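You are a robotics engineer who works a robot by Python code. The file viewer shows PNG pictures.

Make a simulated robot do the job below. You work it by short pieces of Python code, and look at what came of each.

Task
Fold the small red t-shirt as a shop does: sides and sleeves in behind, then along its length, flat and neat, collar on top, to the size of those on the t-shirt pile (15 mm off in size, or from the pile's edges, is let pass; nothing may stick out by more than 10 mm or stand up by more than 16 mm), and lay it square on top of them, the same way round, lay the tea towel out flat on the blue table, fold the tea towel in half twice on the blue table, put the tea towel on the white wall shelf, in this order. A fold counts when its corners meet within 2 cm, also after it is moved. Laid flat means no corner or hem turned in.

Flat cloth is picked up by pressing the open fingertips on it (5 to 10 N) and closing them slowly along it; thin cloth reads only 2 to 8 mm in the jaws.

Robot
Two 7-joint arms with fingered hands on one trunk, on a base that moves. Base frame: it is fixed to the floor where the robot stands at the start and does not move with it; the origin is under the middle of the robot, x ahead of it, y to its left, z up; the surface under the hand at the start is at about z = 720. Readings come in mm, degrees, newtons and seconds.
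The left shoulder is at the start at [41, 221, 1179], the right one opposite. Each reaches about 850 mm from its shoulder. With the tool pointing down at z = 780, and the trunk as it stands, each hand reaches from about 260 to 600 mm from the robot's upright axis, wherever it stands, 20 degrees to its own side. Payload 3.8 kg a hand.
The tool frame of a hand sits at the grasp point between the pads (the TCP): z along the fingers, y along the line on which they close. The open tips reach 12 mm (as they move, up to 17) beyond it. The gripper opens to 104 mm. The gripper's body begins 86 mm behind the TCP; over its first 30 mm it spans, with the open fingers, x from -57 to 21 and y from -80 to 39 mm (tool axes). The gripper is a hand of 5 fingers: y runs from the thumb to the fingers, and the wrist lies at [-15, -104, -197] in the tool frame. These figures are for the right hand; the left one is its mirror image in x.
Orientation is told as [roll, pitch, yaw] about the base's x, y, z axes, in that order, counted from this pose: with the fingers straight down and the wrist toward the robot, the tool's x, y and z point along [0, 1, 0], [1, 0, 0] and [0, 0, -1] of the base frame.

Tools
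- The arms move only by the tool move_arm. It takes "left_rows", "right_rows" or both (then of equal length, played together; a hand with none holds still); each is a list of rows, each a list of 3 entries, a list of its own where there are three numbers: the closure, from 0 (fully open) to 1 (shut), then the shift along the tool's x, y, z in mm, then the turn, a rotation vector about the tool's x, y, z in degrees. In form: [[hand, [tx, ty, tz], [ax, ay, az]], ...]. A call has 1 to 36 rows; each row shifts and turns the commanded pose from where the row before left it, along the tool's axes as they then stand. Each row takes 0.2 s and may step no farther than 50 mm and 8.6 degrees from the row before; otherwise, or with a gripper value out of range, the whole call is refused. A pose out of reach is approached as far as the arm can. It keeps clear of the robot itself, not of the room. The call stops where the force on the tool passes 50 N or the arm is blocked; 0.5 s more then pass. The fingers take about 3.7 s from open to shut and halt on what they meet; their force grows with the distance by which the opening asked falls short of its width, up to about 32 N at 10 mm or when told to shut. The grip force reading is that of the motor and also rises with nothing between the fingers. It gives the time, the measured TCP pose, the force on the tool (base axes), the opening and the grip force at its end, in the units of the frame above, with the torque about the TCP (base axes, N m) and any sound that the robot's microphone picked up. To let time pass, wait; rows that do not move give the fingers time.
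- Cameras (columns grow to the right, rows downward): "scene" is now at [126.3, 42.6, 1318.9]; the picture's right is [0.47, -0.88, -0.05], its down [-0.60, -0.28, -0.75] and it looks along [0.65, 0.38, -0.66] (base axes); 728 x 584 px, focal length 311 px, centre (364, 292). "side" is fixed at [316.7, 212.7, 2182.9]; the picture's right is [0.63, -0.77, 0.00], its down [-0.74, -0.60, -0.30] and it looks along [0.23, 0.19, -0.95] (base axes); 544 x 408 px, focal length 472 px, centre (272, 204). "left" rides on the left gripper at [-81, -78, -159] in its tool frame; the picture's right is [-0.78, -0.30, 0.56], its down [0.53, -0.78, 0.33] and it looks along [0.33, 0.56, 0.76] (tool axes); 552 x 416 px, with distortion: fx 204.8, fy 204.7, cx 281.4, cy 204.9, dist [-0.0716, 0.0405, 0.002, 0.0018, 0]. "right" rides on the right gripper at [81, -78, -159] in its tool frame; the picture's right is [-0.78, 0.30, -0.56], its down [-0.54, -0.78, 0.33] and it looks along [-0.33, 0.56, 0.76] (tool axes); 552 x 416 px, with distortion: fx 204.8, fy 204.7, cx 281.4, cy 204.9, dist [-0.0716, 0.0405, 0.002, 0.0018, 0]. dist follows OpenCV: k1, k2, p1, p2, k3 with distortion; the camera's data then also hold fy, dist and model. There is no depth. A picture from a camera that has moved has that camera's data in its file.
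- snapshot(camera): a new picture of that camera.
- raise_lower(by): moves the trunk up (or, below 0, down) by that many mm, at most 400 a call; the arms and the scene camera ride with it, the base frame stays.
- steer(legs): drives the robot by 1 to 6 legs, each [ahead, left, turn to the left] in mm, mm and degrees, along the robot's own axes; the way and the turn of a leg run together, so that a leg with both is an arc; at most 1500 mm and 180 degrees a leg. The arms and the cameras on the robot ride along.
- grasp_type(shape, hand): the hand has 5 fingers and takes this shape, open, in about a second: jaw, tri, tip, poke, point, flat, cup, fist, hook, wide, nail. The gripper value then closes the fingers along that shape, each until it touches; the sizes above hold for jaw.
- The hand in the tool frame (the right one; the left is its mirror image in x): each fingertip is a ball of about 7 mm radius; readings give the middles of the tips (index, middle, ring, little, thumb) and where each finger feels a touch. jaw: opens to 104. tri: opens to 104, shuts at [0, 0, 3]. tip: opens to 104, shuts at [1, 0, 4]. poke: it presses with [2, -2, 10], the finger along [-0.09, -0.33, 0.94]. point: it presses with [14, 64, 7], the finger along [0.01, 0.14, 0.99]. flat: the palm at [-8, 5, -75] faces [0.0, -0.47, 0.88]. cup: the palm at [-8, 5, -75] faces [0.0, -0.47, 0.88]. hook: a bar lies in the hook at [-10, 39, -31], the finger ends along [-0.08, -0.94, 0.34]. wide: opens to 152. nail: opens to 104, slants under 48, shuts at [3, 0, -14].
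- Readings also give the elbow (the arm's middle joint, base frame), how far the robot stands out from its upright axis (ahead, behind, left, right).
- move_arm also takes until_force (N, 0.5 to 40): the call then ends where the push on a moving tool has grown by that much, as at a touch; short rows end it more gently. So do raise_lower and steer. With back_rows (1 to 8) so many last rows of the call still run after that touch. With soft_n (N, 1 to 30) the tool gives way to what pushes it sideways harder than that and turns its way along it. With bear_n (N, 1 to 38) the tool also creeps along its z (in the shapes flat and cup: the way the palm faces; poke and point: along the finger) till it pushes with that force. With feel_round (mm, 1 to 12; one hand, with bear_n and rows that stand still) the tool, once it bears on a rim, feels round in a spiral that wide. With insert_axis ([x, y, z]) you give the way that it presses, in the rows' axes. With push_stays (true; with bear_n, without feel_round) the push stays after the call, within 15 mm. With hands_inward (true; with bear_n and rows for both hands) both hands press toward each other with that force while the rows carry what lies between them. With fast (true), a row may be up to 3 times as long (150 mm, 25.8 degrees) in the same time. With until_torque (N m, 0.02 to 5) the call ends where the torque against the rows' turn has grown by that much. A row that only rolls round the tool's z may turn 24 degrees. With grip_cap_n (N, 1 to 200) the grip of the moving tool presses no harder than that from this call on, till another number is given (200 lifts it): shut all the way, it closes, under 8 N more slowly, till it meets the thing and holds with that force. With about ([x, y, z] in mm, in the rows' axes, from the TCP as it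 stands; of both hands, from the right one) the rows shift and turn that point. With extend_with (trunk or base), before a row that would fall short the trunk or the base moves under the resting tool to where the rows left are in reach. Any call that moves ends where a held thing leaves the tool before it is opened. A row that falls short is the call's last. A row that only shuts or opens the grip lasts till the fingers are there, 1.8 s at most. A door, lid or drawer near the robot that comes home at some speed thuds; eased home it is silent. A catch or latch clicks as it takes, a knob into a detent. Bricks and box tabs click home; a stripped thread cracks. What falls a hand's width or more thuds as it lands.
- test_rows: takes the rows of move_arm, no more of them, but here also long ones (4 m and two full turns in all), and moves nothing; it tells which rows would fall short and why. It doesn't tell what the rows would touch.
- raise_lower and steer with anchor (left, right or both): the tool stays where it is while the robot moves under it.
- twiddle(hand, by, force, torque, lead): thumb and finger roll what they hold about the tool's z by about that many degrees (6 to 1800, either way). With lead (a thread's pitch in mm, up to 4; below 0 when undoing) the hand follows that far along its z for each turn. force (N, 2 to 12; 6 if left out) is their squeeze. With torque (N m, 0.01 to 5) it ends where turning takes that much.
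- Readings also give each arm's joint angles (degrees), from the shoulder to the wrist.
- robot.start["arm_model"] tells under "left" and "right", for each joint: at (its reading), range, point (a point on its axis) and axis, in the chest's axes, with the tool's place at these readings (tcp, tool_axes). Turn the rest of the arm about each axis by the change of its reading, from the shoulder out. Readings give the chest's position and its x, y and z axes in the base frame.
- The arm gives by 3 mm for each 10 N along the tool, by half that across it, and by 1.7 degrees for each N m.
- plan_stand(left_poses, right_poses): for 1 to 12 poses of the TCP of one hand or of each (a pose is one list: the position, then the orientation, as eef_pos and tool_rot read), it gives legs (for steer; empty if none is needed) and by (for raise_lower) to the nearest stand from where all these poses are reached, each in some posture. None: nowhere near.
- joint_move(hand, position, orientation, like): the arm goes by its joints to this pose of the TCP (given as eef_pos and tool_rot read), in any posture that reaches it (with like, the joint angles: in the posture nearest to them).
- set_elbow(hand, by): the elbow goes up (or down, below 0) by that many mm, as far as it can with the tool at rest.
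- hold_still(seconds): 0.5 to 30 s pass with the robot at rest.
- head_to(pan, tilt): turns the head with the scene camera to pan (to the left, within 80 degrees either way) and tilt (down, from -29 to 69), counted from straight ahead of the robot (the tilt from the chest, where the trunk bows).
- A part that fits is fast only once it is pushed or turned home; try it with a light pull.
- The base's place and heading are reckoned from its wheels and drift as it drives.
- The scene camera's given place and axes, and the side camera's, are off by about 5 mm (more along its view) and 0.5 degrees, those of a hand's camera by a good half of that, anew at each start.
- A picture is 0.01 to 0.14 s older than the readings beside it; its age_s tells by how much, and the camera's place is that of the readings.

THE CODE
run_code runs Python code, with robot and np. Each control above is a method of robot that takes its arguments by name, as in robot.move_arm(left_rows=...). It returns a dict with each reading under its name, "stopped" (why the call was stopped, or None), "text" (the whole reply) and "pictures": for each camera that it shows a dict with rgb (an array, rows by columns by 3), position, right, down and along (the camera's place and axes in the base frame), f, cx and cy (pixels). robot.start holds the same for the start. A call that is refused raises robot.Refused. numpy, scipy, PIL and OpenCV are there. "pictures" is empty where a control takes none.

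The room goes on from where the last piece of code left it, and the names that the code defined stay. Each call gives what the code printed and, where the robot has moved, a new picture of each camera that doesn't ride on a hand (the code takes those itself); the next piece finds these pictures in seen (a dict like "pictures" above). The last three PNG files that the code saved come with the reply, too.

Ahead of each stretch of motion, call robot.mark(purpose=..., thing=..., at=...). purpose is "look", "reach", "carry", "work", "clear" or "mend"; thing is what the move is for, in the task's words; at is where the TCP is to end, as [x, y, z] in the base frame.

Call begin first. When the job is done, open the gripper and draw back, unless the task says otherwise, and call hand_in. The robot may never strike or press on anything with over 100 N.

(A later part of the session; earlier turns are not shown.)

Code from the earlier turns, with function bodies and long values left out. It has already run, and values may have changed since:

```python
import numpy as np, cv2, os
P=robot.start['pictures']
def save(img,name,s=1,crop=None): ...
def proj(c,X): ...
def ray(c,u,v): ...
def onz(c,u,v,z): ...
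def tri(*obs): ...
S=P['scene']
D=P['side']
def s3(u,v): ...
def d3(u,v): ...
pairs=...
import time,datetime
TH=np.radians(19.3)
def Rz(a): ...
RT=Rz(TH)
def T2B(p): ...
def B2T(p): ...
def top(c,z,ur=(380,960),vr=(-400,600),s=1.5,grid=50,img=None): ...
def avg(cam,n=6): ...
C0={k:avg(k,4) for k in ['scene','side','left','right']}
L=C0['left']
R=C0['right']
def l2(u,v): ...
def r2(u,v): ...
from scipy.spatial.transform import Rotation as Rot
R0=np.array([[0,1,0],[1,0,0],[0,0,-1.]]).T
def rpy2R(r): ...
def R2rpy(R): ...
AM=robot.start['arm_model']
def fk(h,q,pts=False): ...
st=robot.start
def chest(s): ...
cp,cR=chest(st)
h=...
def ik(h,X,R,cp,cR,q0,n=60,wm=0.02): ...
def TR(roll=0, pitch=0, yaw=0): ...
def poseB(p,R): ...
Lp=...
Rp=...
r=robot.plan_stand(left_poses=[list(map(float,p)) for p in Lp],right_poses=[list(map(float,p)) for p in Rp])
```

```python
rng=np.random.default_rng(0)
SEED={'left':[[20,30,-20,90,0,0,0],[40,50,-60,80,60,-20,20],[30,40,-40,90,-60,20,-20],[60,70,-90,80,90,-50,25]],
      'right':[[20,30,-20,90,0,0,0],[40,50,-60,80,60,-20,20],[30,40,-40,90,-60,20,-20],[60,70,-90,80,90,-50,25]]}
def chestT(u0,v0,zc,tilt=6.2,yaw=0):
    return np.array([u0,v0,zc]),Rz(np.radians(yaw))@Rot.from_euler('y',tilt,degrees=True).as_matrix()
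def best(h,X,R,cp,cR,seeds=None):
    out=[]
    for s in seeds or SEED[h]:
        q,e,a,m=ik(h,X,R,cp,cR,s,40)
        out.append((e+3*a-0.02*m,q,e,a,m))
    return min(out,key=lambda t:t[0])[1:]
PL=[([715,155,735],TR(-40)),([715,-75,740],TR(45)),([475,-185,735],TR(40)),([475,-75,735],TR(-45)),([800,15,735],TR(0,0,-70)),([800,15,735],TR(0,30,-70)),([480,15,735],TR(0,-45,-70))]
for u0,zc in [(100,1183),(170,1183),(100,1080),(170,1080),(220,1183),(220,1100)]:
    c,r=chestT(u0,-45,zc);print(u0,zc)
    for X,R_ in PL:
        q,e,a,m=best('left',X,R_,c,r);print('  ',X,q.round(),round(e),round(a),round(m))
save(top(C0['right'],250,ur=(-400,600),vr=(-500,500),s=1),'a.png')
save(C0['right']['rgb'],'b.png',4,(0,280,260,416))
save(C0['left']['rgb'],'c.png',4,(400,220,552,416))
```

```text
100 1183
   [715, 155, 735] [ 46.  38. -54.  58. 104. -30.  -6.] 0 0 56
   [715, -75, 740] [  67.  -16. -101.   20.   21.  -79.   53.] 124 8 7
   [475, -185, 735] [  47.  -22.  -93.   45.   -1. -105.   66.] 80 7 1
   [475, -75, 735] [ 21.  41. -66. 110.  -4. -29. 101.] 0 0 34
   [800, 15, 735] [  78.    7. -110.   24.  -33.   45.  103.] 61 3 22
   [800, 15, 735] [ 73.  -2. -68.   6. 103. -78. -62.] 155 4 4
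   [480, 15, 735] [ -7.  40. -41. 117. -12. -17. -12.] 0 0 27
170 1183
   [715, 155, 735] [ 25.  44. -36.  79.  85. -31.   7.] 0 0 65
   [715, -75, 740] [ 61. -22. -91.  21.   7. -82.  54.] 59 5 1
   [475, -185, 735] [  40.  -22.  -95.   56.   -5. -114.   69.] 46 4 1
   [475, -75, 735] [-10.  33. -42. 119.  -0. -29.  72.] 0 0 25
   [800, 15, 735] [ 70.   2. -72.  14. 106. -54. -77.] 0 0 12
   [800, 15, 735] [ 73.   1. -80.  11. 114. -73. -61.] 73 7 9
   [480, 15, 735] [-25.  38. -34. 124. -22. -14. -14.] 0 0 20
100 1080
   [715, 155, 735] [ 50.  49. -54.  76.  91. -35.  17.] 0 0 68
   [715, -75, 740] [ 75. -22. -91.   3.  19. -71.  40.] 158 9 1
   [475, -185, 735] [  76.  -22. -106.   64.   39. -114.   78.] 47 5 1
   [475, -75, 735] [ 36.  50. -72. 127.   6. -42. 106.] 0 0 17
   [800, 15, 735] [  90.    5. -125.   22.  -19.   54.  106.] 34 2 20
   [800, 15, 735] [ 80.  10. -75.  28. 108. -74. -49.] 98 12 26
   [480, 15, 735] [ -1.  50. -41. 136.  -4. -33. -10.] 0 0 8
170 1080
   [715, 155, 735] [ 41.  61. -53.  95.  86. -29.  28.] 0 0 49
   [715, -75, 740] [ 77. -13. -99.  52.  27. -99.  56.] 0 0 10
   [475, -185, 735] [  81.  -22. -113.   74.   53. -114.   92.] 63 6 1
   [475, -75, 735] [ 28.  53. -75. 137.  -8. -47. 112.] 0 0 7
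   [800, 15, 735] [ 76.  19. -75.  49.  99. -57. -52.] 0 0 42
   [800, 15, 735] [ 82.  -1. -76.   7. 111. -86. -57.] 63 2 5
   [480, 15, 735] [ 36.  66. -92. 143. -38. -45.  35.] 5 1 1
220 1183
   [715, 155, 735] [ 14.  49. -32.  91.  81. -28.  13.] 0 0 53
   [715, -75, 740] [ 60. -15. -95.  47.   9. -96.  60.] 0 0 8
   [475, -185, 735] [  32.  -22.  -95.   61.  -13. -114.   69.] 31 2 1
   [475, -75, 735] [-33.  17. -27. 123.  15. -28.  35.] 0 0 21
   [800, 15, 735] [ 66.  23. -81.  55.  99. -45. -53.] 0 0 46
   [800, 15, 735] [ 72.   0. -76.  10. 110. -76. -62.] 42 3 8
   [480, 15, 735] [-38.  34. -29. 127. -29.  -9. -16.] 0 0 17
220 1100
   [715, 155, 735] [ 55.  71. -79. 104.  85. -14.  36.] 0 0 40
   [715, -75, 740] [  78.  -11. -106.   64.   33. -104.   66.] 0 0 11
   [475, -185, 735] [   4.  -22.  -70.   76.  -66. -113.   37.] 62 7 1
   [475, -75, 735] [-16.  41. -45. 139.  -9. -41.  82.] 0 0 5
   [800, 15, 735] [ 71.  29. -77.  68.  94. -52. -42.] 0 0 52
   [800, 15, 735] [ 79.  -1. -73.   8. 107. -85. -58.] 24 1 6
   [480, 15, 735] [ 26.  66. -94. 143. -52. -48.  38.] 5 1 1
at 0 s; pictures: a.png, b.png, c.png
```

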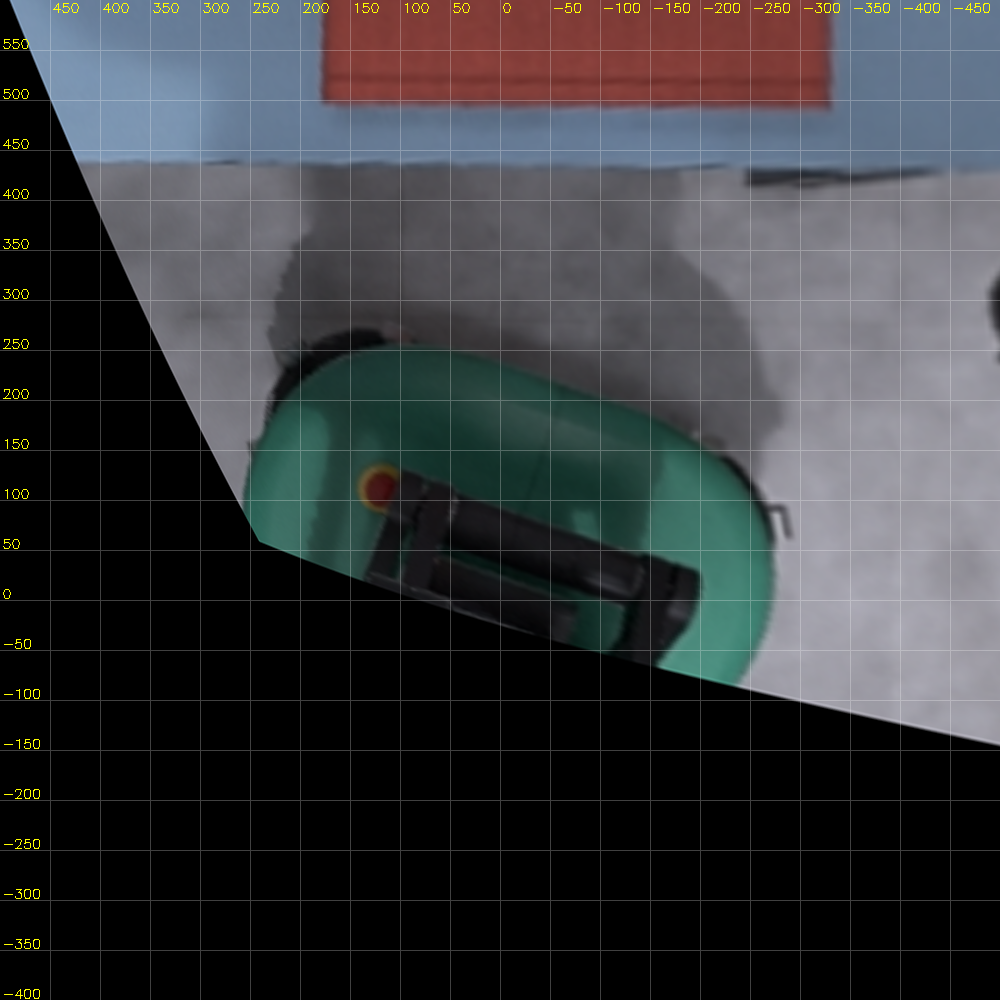

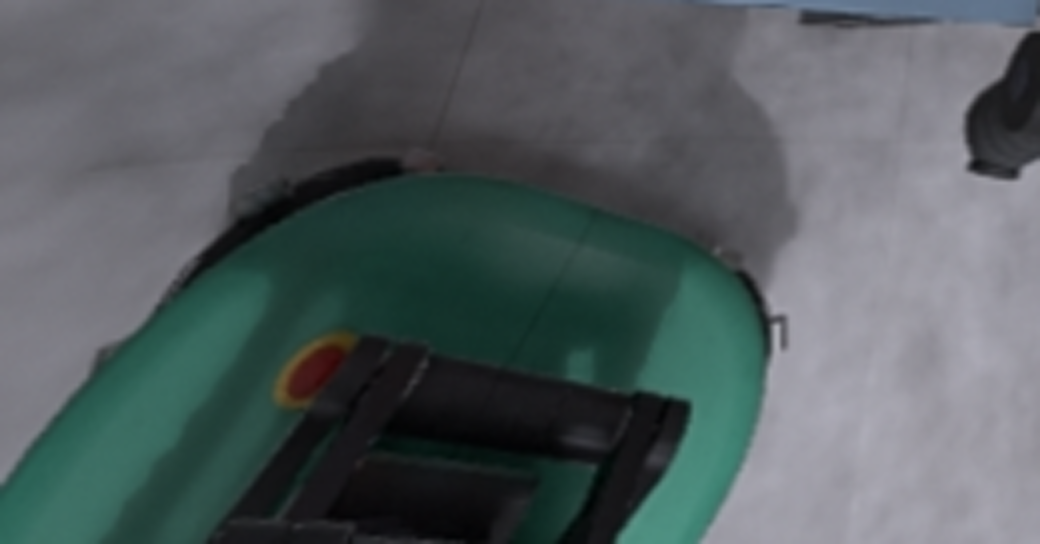

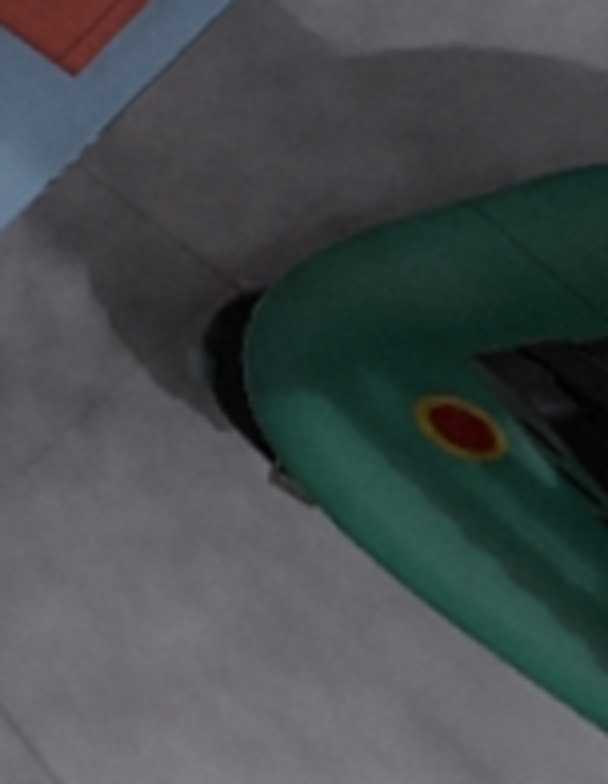

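```python
print('knee L',tri((C0['right'],360/4,280+335/4),(C0['left'],400+475/4,220+355/4)))
print('estop',tri((C0['right'],318/4,280+372/4),(C0['left'],400+460/4,220+427/4)))
for z in (450,550,650): print(z,onz(C0['right'],690/4,280+400/4,z).round(),onz(C0['right'],360/4,280+335/4,z).round())
print('leg foot R',B2T(onz(S,492,533,0)).round(),B2T(onz(S,505,537,0)).round(),'leg foot L',B2T(onz(S,255,492,0)).round())
for k in ['railL','railR','shelfNR','shelfFR','towTL','towTR','towBL','towBR','woodFL']:
    print(k,B2T(tri(s3(*pairs[k][0]),d3(*pairs[k][1]))[0]).round())
save(C0['scene']['rgb'],'a.png',8,(305,130,465,250))
save(C0['side']['rgb'],'b.png',7,(420,230,544,408))
save(C0['scene']['rgb'],'c.png',10,(238,255,348,325))
```

```text
knee L (array([158.8, 139.4, 535.5]), [6.5, 6.5])
estop (array([ 96.6, 149.7, 352.2]), [9.3, 9.3])
450 [ 137. -125.  450.] [134. 136. 450.]
550 [159. -98. 550.] [156. 136. 550.]
650 [181. -71. 650.] [179. 136. 650.]
leg foot R [ 432. -325.    0.] [ 426. -366.    0.] leg foot L [438. 527.  -0.]
railL [ 879.  381. 1091.]
railR [ 878. -224. 1089.]
shelfNR [ 682.  418. 1033.]
shelfFR [ 946.  414. 1037.]
towTL [ 880.  228. 1100.]
towTR [ 890.  -54. 1094.]
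towBL [873. 223. 888.]
towBR [872. -51. 875.]
woodFL [ 931. -358.  819.]
at 0 s; pictures: a.png, b.png, c.png
```

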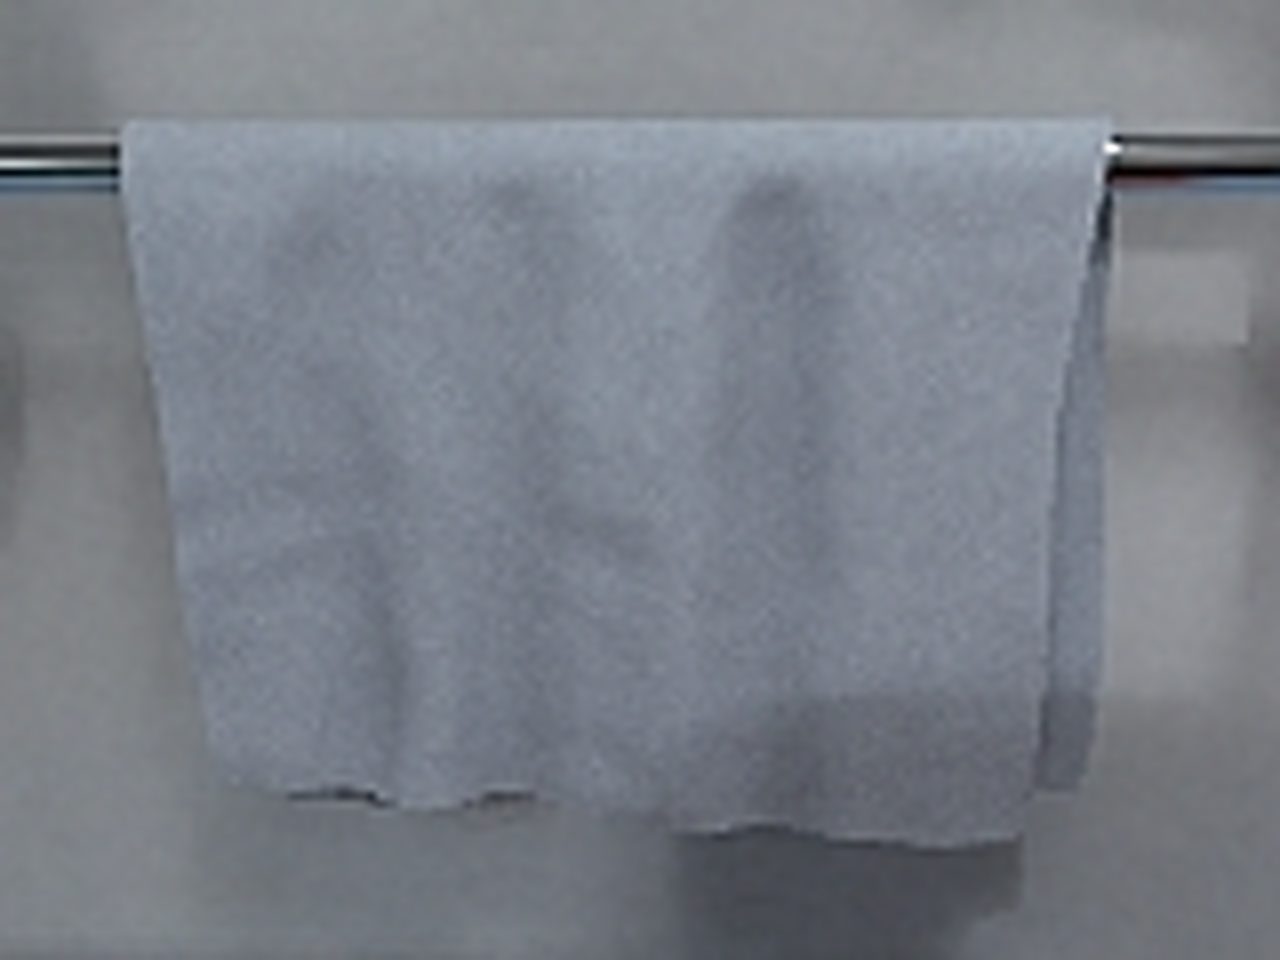

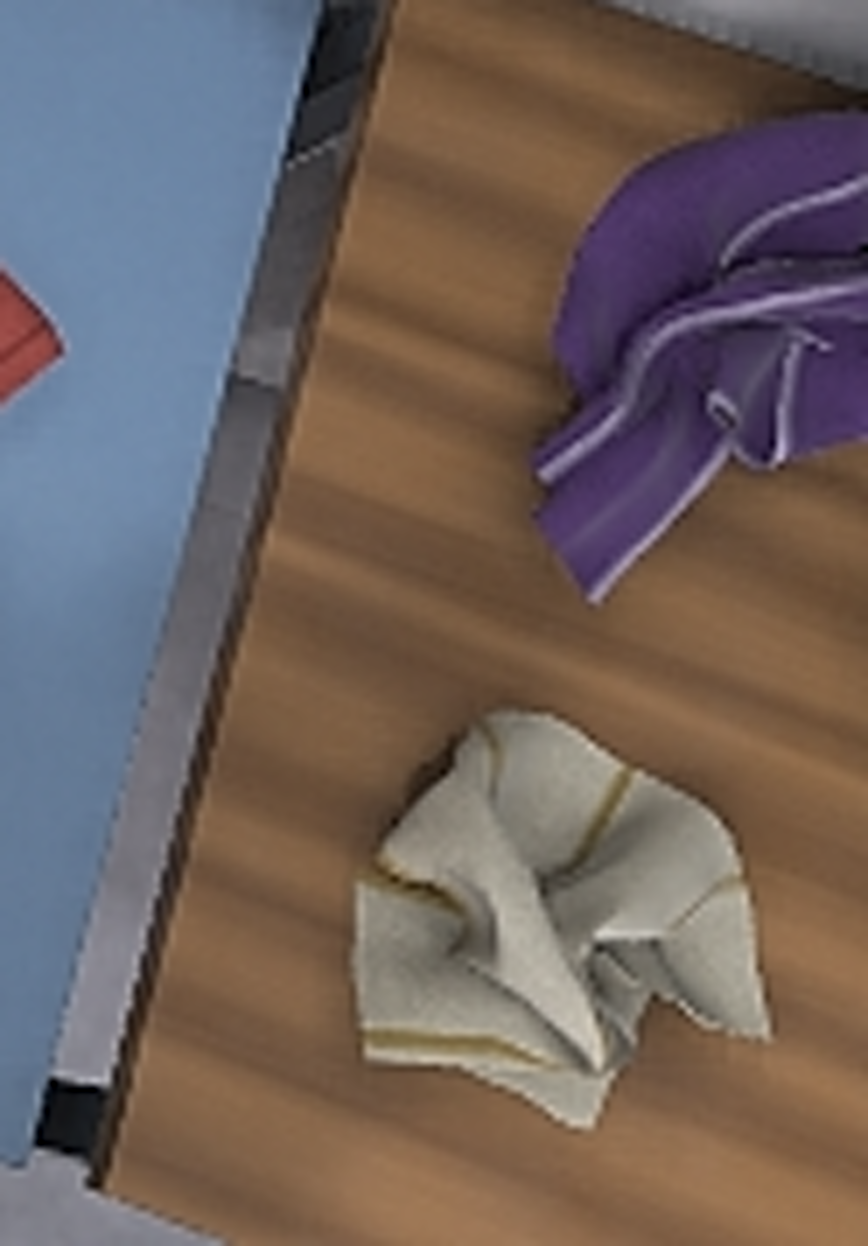

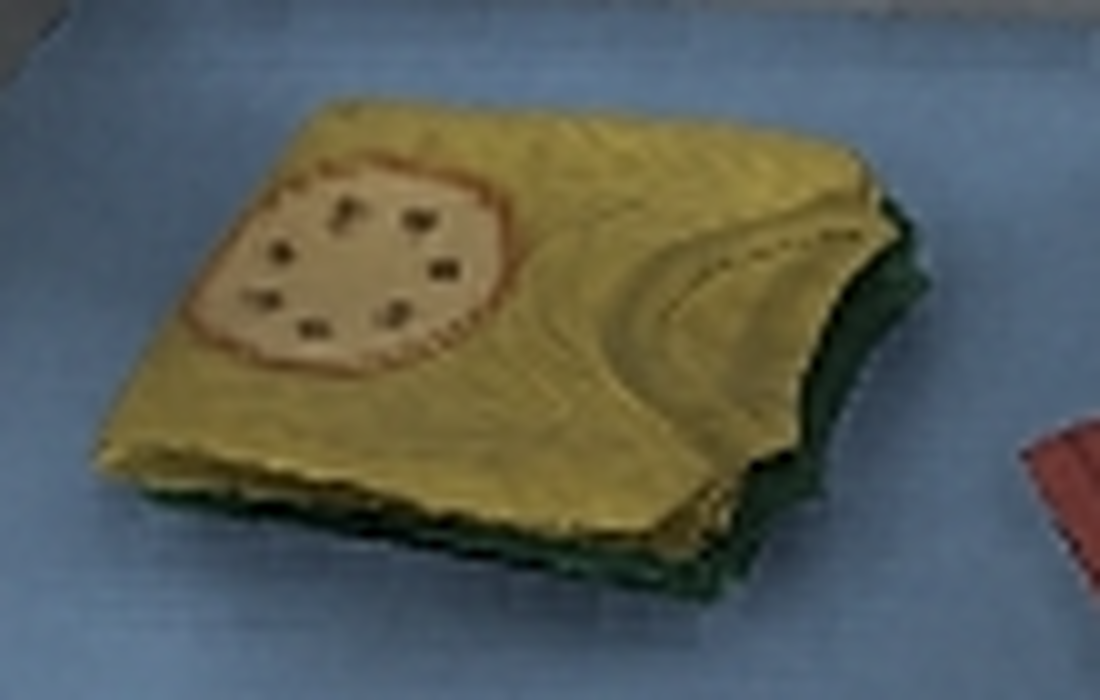

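```python
def mir(X,r): return [X[0],-90-X[1],X[2]],(-r[0],r[1],-r[2])
far=[([720,160,735],(-40,0,0)),([720,-82,742],(30,0,0))]
near=[([472,93,735],(-25,0,10)),([472,-15,738],(45,0,0))]
t=time.time()
for u0,v0,zc in [(190,-45,1183),(190,-45,1120),(190,-45,1060),(190,20,1183),(190,20,1120),(160,20,1120),(220,20,1150),(220,-45,1150)]:
    c,r=chestT(u0,v0,zc);o=[]
    for h,PP in (('left',far),('right',near)):
        for X,a in PP:
            q,e,aa,m=best(h,X,TR(*a),c,r);o.append((round(e),round(aa),round(m)))
    for X,R_ in [([800,15,735],TR(0,0,-70)),([800,15,735],TR(0,20,-70)),([480,15,735],TR(0,-45,-70))]:
        q,e,aa,m=best('left',X,R_,c,r);o.append((round(e),round(aa),round(m)))
    print(u0,v0,zc,o)
print(time.time()-t)
```

```text
190 -45 1183 [(0, 0, 61), (0, 0, 16), (0, 0, 8), (0, 0, 22), (0, 0, 37), (48, 0, 4), (0, 0, 19)]
190 -45 1120 [(0, 0, 51), (0, 0, 19), (0, 0, 6), (0, 0, 11), (0, 0, 45), (23, 1, 8), (0, 0, 6)]
190 -45 1060 [(0, 0, 44), (0, 0, 20), (0, 0, 3), (0, 0, 1), (0, 0, 48), (11, 0, 6), (54, 6, 1)]
190 20 1183 [(0, 0, 58), (59, 5, 1), (0, 0, 17), (0, 0, 20), (0, 0, 27), (43, 4, 8), (0, 0, 22)]
190 20 1120 [(0, 0, 48), (0, 0, 4), (0, 0, 12), (0, 0, 8), (0, 0, 35), (29, 2, 8), (0, 0, 10)]
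160 20 1120 [(0, 0, 55), (42, 3, 1), (0, 0, 14), (0, 0, 11), (0, 0, 21), (61, 1, 6), (0, 0, 13)]
220 20 1150 [(0, 0, 45), (0, 0, 5), (0, 0, 14), (0, 0, 11), (0, 0, 40), (16, 0, 7), (0, 0, 14)]
220 -45 1150 [(0, 0, 49), (0, 0, 20), (0, 0, 6), (0, 0, 14), (0, 0, 49), (7, 0, 16), (0, 0, 10)]
6.9014410972595215
at 0 s; pictures: none, as the robot has not moved
```

```python
KEYS=['time','stopped','left_eef_pos','left_tool_rot','left_force','left_grip_width','left_grip_force','right_eef_pos','right_tool_rot','right_force','right_grip_width','right_grip_force']
ST=dict(robot.start)
def upd(r):
    global ST
    ST.update({k:v for k,v in r.items() if k!='pictures'});return r
def show(r=None):
    s=ST
    print('t',s['time'],'stopped',s.get('stopped'))
    for h in ('left','right'):
        print(' ',h,'T',B2T(s[h+'_eef_pos']).round(1),'rpyT',R2rpy(RT.T@rpy2R(s[h+'_tool_rot'])).round(1),'F',B2T(s[h+'_force']).round(1),'w',s[h+'_grip_width'],'gf',s[h+'_grip_force'],'q',np.round(s[h+'_joint angles']),'elb',B2T(s[h+'_elbow']).round())
robot.mark(purpose='reach',thing='small red t-shirt',at=[float(x) for x in T2B([720,160,735])])
r=upd(robot.steer(legs=[[205,-8,19.3]]));print(r['text'])
r=upd(robot.head_to(pan=0,tilt=50));show()
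print(B2T(ST['chest position']))
```

```text
time: 2.6
left_eef_pos: [398.2, 505.7, 1280.1]
left_tool_rot: [0.2, -0.3, 18.7]
left_force: [0.3, -0.1, 0.0]
left_moment: [0.02, 0.03, 0.0]
left_grip_width: 103.7
left_grip_force: 0.1
left_shape: jaw
left_fingertips: [[-6.0, 58.4, 2.4], [10.9, 58.5, 4.8], [27.7, 60.5, 0.1], [42.6, 57.0, -18.7], [-0.2, -59.0, 2.5]]
left_joint angles: [157.2, 87.0, -94.4, 111.1, 98.3, -107.5, 25.1]
left_elbow: [95.9, 529.9, 1218.0]
right_eef_pos: [586.3, 222.1, 1263.1]
right_tool_rot: [0.2, 0.4, 18.8]
right_force: [-0.6, 0.4, 0.1]
right_moment: [-0.05, -0.07, -0.05]
right_grip_width: 103.7
right_grip_force: 0.1
right_shape: jaw
right_fingertips: [[5.9, 58.4, 3.0], [-10.6, 59.0, 5.0], [-28.5, 58.6, 0.0], [-42.3, 57.3, -18.9], [-0.5, -59.3, 1.8]]
right_joint angles: [154.0, 13.0, -104.5, 90.2, -69.1, 80.8, -106.9]
right_elbow: [475.0, -153.2, 1421.9]
trunk travel left (down, up): [-255.0, 201.0]
robot x, y, heading: [200.2, 24.8, 18.8]
stands out: [500.0, 390.0, 570.0, 320.0]
chest position: [202.4, 26.9, 1183.4]
chest axes: [[0.9404, 0.3223, -0.1081], [-0.3242, 0.946, -0.0003], [0.1022, 0.0353, 0.9941]]
head pan, tilt: [28.0, 36.0]
t 4.0 stopped None
  left T [ 542.2  345.3 1280.6] rpyT [ 0.3 -0.4 -0.6] F [-0.1 -0.3 -0.1] w 103.7 gf 0.1 q [ 157.   87.  -94.  111.   98. -108.   25.] elb [ 266.  468. 1218.]
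  right T [ 625.6   15.7 1263.5] rpyT [ 0.2  0.4 -0.5] F [0.2 0.2 0. ] w 103.7 gf 0.0 q [ 154.   13. -104.   90.  -69.   81. -107.] elb [ 398. -302. 1422.]
[ 198.99585181  -41.71535645 1183.6       ]
at 4 s; pictures: scene, side
```

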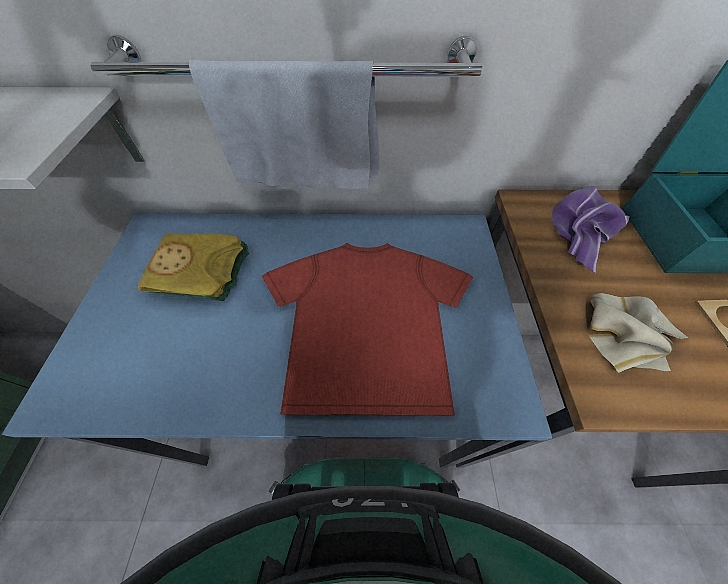

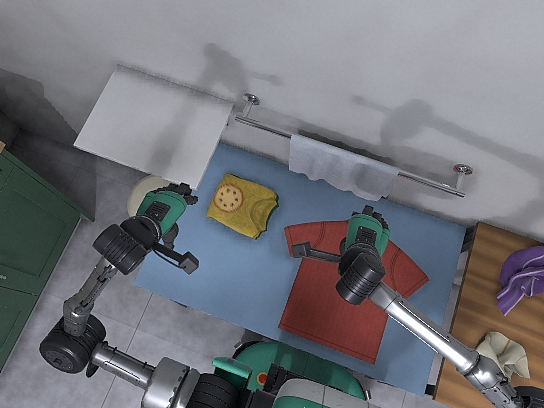

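```python
C1={k:avg(k,4) for k in ['scene','side','left','right']}
print({k:v for k,v in C1['scene'].items() if k!='rgb'})
save(top(C1['scene'],722),'a.png')
save(top(C1['right'],722),'b.png')
def cur(h): return B2T(ST[h+'_eef_pos']),RT.T@rpy2R(ST[h+'_tool_rot'])
def torows(p,R,seq):
    rows=[]
    for (p1,R1,g) in seq:
        p1=np.array(p1,float)
        rows.append([float(g),[float(x) for x in R.T@(p1-p)],[float(x) for x in np.degrees(Rot.from_matrix(R.T@R1).as_rotvec())]]);p,R=p1,R1
    return rows
def slerp(Ra,Rb,t): return Ra@Rot.from_rotvec(Rot.from_matrix(Ra.T@Rb).as_rotvec()*t).as_matrix()
def line(a,b,n,ease=False):
    out=[]
    for i in range(1,n+1):
        t=i/n
        if ease: t=t*t*(3-2*t)*.6+.4*t
        out.append((np.array(a[0],float)*(1-t)+np.array(b[0],float)*t,slerp(a[1],b[1],t),a[2]*(1-t)+b[2]*t))
    return out
G={'left':0.,'right':0.}
def here(h): p,R=cur(h); return (p,R,G[h])
def mk(seqs,start=None):
    return {h+'_rows':torows(*((start or {}).get(h) or cur(h))[:2],s) for h,s in seqs.items()}
def test(**seqs): print(robot.test_rows(**mk(seqs))['text'])
def go(left=None,right=None,start=None,quiet=False,**kw):
    seqs={h:s for h,s in (('left',left),('right',right)) if s is not None}
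    r=upd(robot.move_arm(**mk(seqs,start),**kw))
    for h,s in seqs.items(): G[h]=s[-1][2]
    if not quiet: show()
    return r
aL=([720,160,800],TR(-35),0.6);aR=([472,93,800],TR(-20,0,10),0.6)
test(left=line(here('left'),aL,14),right=line(here('right'),aR,14))
```

```text
{'position': array([ 317.2,   66. , 1298.4]), 'right': array([ 3.232e-01, -9.463e-01,  2.000e-04]), 'down': array([-0.7854, -0.2684, -0.5578]), 'along': array([ 0.5279,  0.1801, -0.83  ]), 'f': 311.1, 'cx': 364.0, 'cy': 292.0, 'age_s': 0.013}
every row is in reach
left fingertips at the last pose, as now bent (base frame): [[684.0, 402.0, 801.0], [680.0, 415.0, 791.0], [676.0, 430.0, 784.0], [665.0, 451.0, 791.0], [571.0, 368.0, 799.0]]
right fingertips at the last pose, as now bent (base frame): [[463.0, 276.0, 792.0], [472.0, 262.0, 797.0], [480.0, 249.0, 806.0], [483.0, 242.0, 829.0], [364.0, 215.0, 802.0]]
at 4 s; pictures: scene, side, a.png, b.png
```

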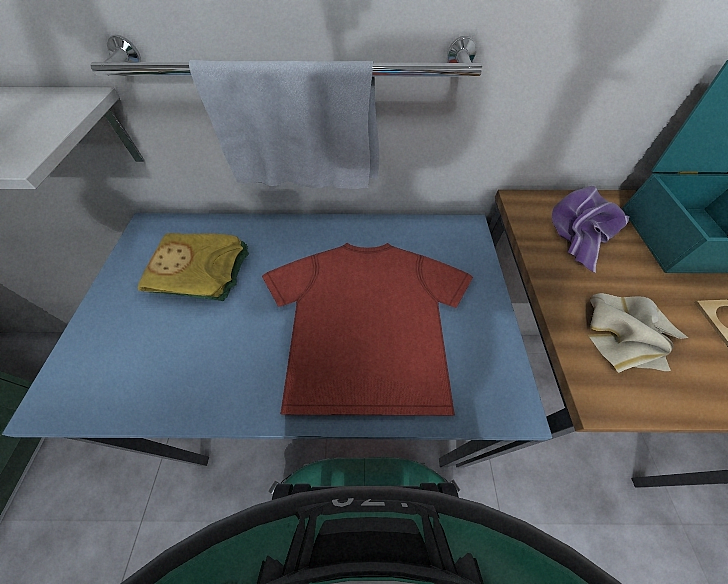

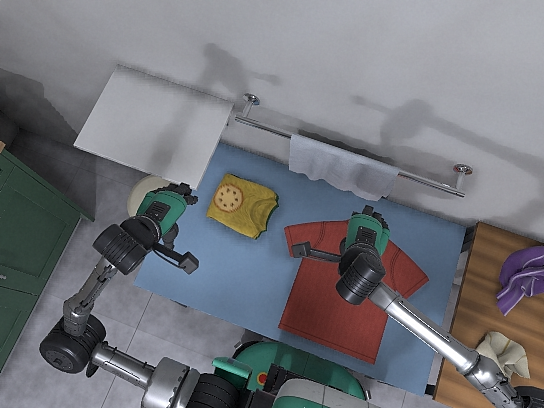

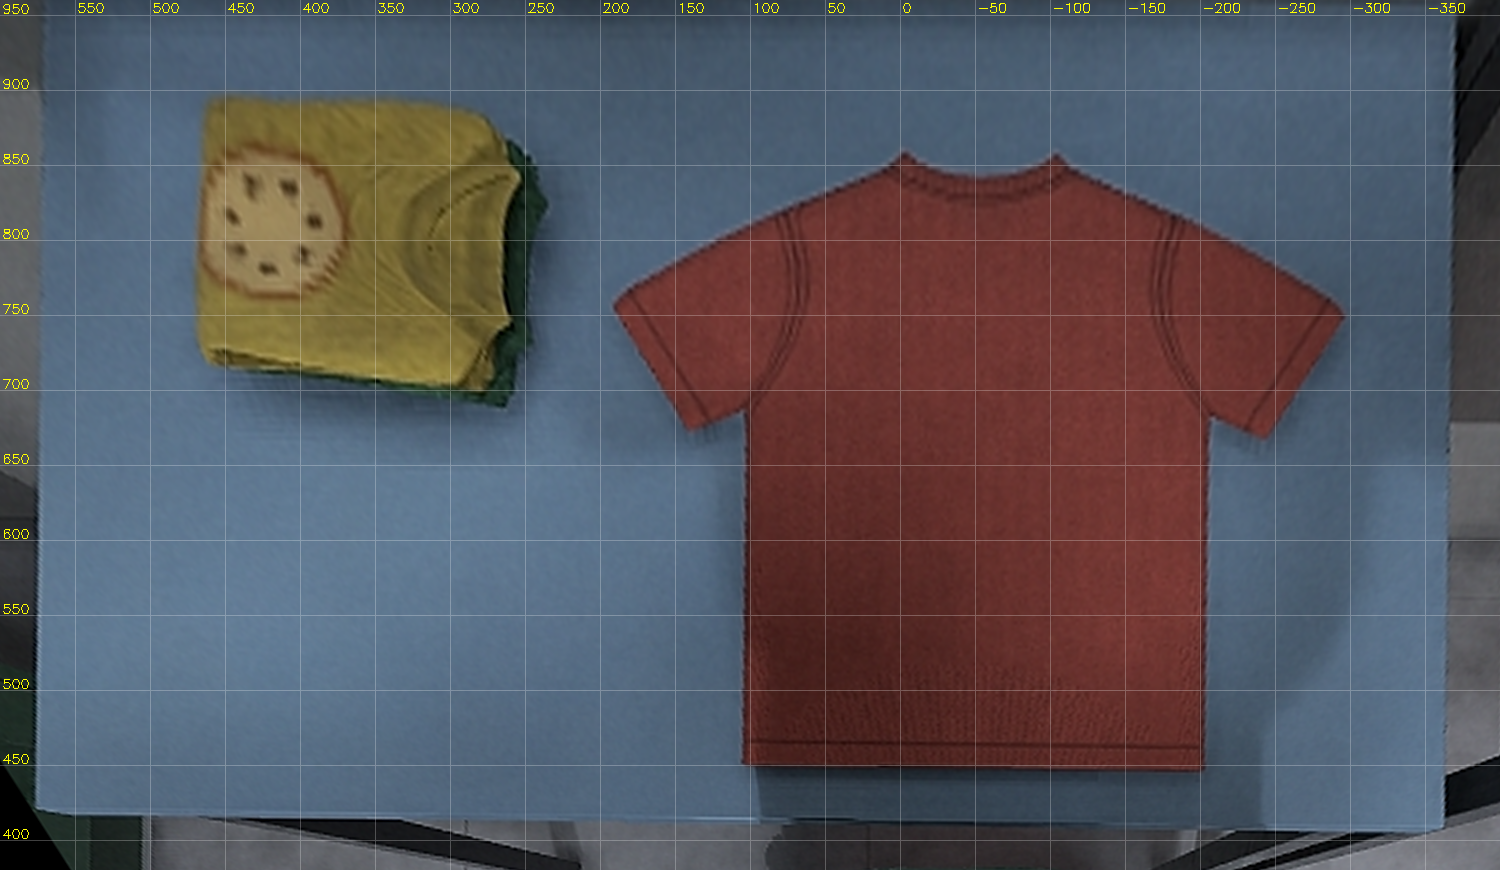

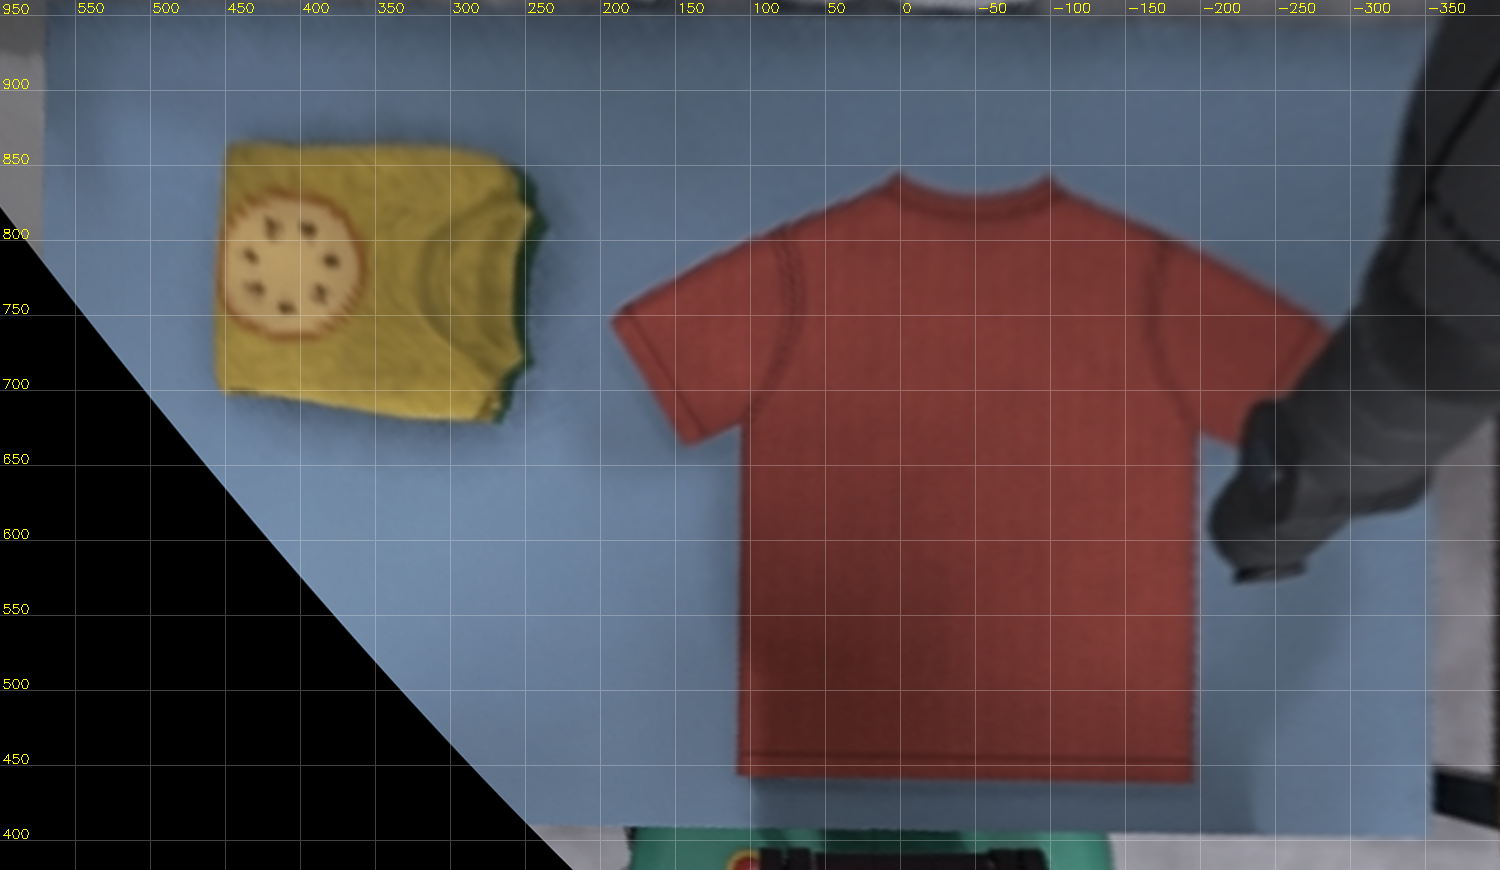

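```python
def HR(yaw=0,tilt=0,pitch=0):
    # tilt about the closing axis (+: wrist goes to the right of the hand), pitch about tool x (+: fingers point forward), then yaw
    return Rz(np.radians(yaw))@Rot.from_euler('y',-pitch,degrees=True).as_matrix()@Rot.from_euler('x',tilt,degrees=True).as_matrix()@R0
c,r_=chestT(199,-42,1183)
for h,X,R_ in [('left',[710,156,730],HR(25,-35)),('left',[710,-77,735],HR(-20,35)),('right',[476,97,730],HR(0,-20)),('right',[490,-11,735],HR(0,45))]:
    q,e,a,m=best(h,X,R_,c,r_);print(h,q.round(),round(e),round(a),round(m))
robot.mark(purpose='reach',thing='small red t-shirt: left sleeve and hem corner',at=[float(x) for x in T2B([710,156,730])])
for h in ('left','right'):
    r=upd(robot.grasp_type(shape='tip',hand=h));print(r[h+'_fingertips'],r[h+'_grip_width'])
aL=([710,156,775],HR(25,-35),0.65);aR=([476,97,775],HR(0,-20),0.65)
sL=line(here('left'),aL,17,True);sR=line(here('right'),aR,17,True)
t=robot.test_rows(**mk(dict(left=sL,right=sR)))['text'];print(t)
if t.startswith('every'):
    r=go(sL,sR);print(r['text'])
    print(list(r['pictures']))
    def cams(names=('left','right'),s=2):
        out={}
        for n,f in zip(names,('a.png','b.png','c.png')):
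            out[n]=avg(n,3);save(out[n]['rgb'],f,s)
        return out
    H=cams()
```

```text
left [ 30.  57. -61. 101.   6. -32. 111.] 0 0 43
left [ 61.   2. -94.  72.   7. -82.  54.] 0 0 25
right [  8. -16. -69.  83. -46. -98.  56.] 0 0 7
right [-13.  33. -42. 120.  -3. -29.  74.] 0 0 24
[[-0.1, 55.1, 3.2], [8.6, -2.9, -43.4], [25.3, -7.1, -51.0], [36.7, -9.4, -55.7], [-0.2, -59.0, 2.5]] 101.8
[[-0.3, 57.8, 2.8], [-8.4, -2.9, -42.5], [-25.7, -8.6, -50.0], [-37.3, -9.4, -56.1], [-0.5, -59.3, 1.8]] 97.9
every row is in reach
left fingertips at the last pose, as now bent (base frame): [[660.0, 419.0, 773.0], [592.0, 404.0, 809.0], [577.0, 414.0, 806.0], [567.0, 423.0, 805.0], [576.0, 339.0, 774.0]]
right fingertips at the last pose, as now bent (base frame): [[472.0, 268.0, 773.0], [411.0, 254.0, 820.0], [412.0, 241.0, 832.0], [414.0, 232.0, 843.0], [361.0, 229.0, 773.0]]
t 9.8 stopped None
  left T [710.3 155.6 774.2] rpyT [-35.    0.   25.1] F [ 0.3 -1.4  0.6] w 34.7 gf 0.1 q [  81.   62. -117.  108.    0.  -34.  144.] elb [ 391.  424. 1125.]
  right T [476.3  97.5 775. ] rpyT [-19.9   0.    0. ] F [-0.1 -0.1  0. ] w 35.5 gf 0.0 q [  72.  -18. -114.   89. -140.  107.  -72.] elb [ 478. -146. 1061.]
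time: 9.8
left_eef_pos: [619.0, 381.6, 774.2]
left_tool_rot: [-35.0, 0.0, 44.4]
left_force: [0.7, -1.2, 0.6]
left_moment: [0.12, 0.13, 0.11]
left_grip_width: 34.7
left_grip_force: 0.1
left_shape: tip
left_fingertips: [[-0.2, 23.7, 4.3], [9.3, -4.3, -46.5], [25.2, -6.2, -55.2], [36.0, -7.8, -62.2], [-0.2, -23.8, 2.6]]
left_joint angles: [81.0, 62.4, -117.1, 108.3, 0.1, -34.1, 143.8]
left_elbow: [229.0, 529.9, 1124.9]
right_eef_pos: [417.3, 249.4, 775.0]
right_tool_rot: [-19.9, 0.0, 19.3]
right_force: [-0.1, -0.1, 0.0]
right_moment: [0.03, 0.0, 0.02]
right_grip_width: 35.5
right_grip_force: 0.0
right_shape: tip
right_fingertips: [[0.5, 23.9, 3.2], [-8.8, -3.8, -46.6], [-25.3, -6.9, -54.5], [-36.7, -8.5, -61.8], [0.3, -24.3, 2.7]]
right_joint angles: [72.5, -18.5, -113.6, 88.9, -139.7, 106.8, -72.5]
right_elbow: [500.0, 19.9, 1060.9]
left joints allow a turn about the tool's z of: [30.0, -160.0]
right joints allow a turn about the tool's z of: [10.0, -90.0]
trunk travel left (down, up): [-255.0, 201.0]
robot x, y, heading: [200.2, 24.8, 18.8]
stands out: [550.0, 390.0, 540.0, 320.0]
chest position: [201.5, 26.4, 1183.8]
chest axes: [[0.9405, 0.3224, -0.1071], [-0.3243, 0.946, -0.0002], [0.1012, 0.0349, 0.9943]]
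head pan, tilt: [-0.1, 49.9]
[]
at 10 s; pictures: scene, side, a.png, b.png
```

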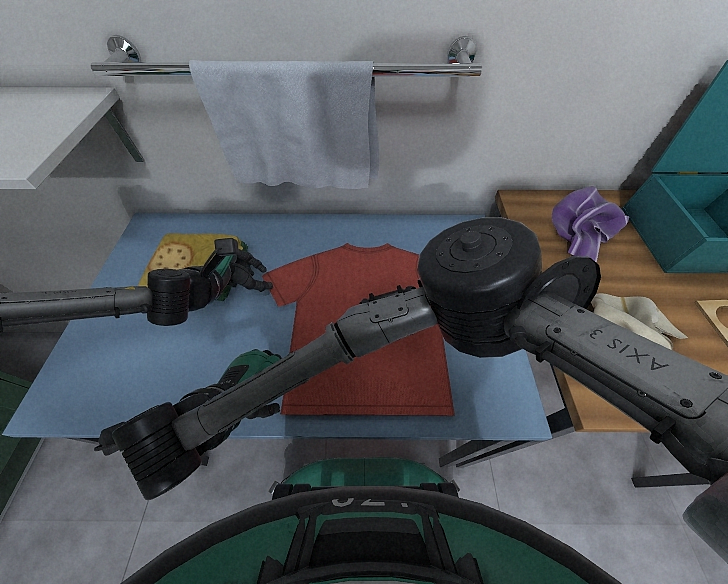

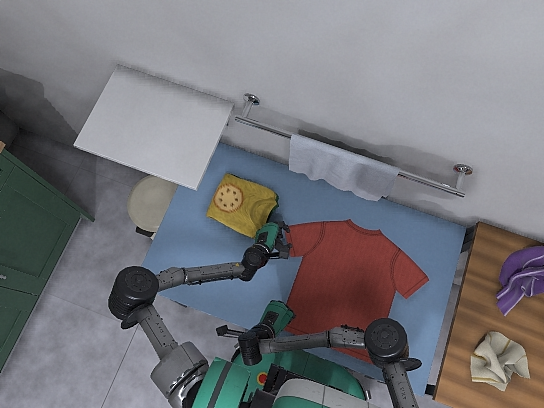

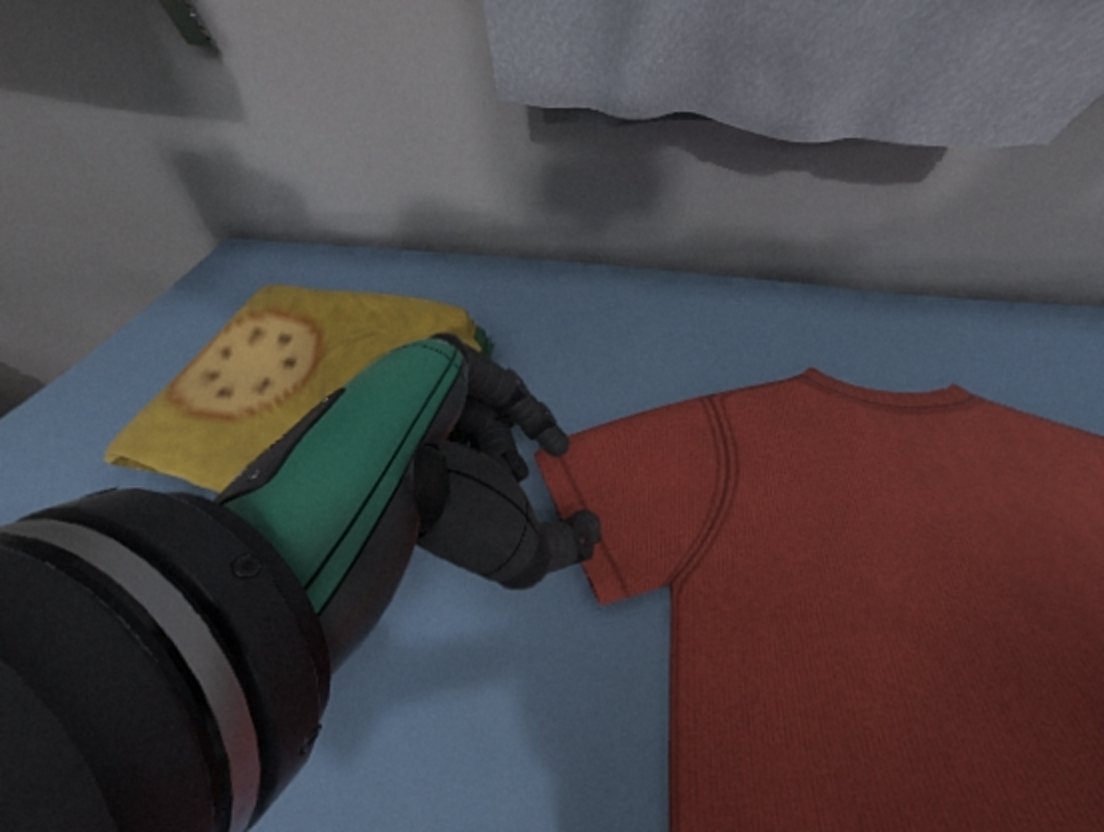

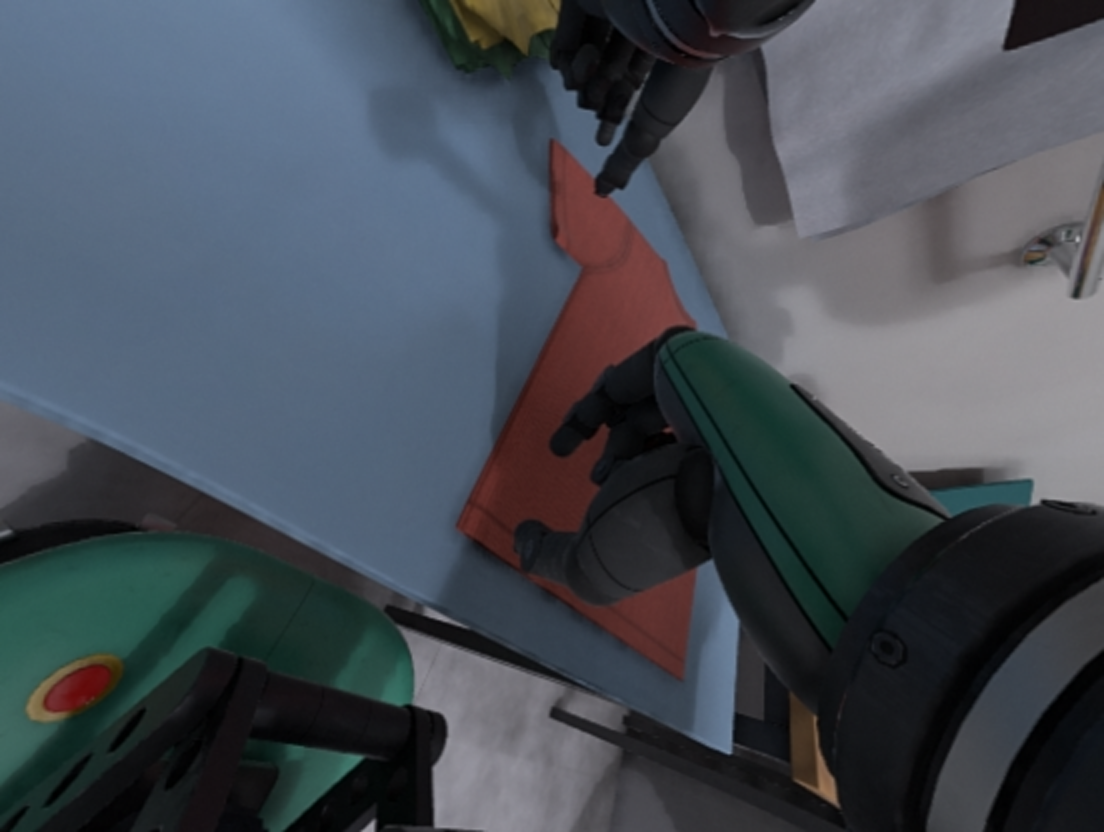

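```python
def px(c,u,v,s=2): return (c,(u+.5)/s-.5,(v+.5)/s-.5)
for n,a,b in [('tip',(536,455),(552,139)),('cuffbot',(601,603),(556,243)),('armpit',(670,586),(584,268)),('neckL',(810,368),(665,260))]:
    X,e=tri(px(H['left'],*a),px(H['right'],*b));print(n,B2T(X).round(1),e)
print('hem',[B2T(onz(*px(H['right'],457,526),z)).round(1) for z in (720,725,730)])
def tips(h,s=None):
    s=s or ST;R=RT.T@rpy2R(s[h+'_tool_rot']);return B2T(s[h+'_eef_pos'])+np.array(s[h+'_fingertips'])@R.T
def topm(c,z,ur,vr,s=4,grid=20,marks=()):
    im=top(c,z,ur,vr,s,grid)
    for m in marks: cv2.circle(im,(int((vr[1]-m[1])*s),int((ur[1]-m[0])*s)),int(3*s),(0,255,0),1)
    return im
save(np.hstack([topm(H['left'],724,(630,800),(70,240),marks=tips('left')[[0,4]]),topm(H['right'],724,(400,570),(20,190),marks=tips('right')[[0,4]])]),'a.png')
```

```text
tip [753.8 181.4 720.6] [0.6, 0.6]
cuffbot [670.5 131.8 722.1] [1.6, 1.6]
armpit [683.7  97.1 722.7] [0.8, 0.8]
neckL [853.5 -10.6 721.1] [0.7, 0.7]
hem [array([452.1,  99.1, 720. ]), array([450.6, 102.7, 725. ]), array([449. , 106.3, 730. ])]
at 10 s; pictures: a.png
```

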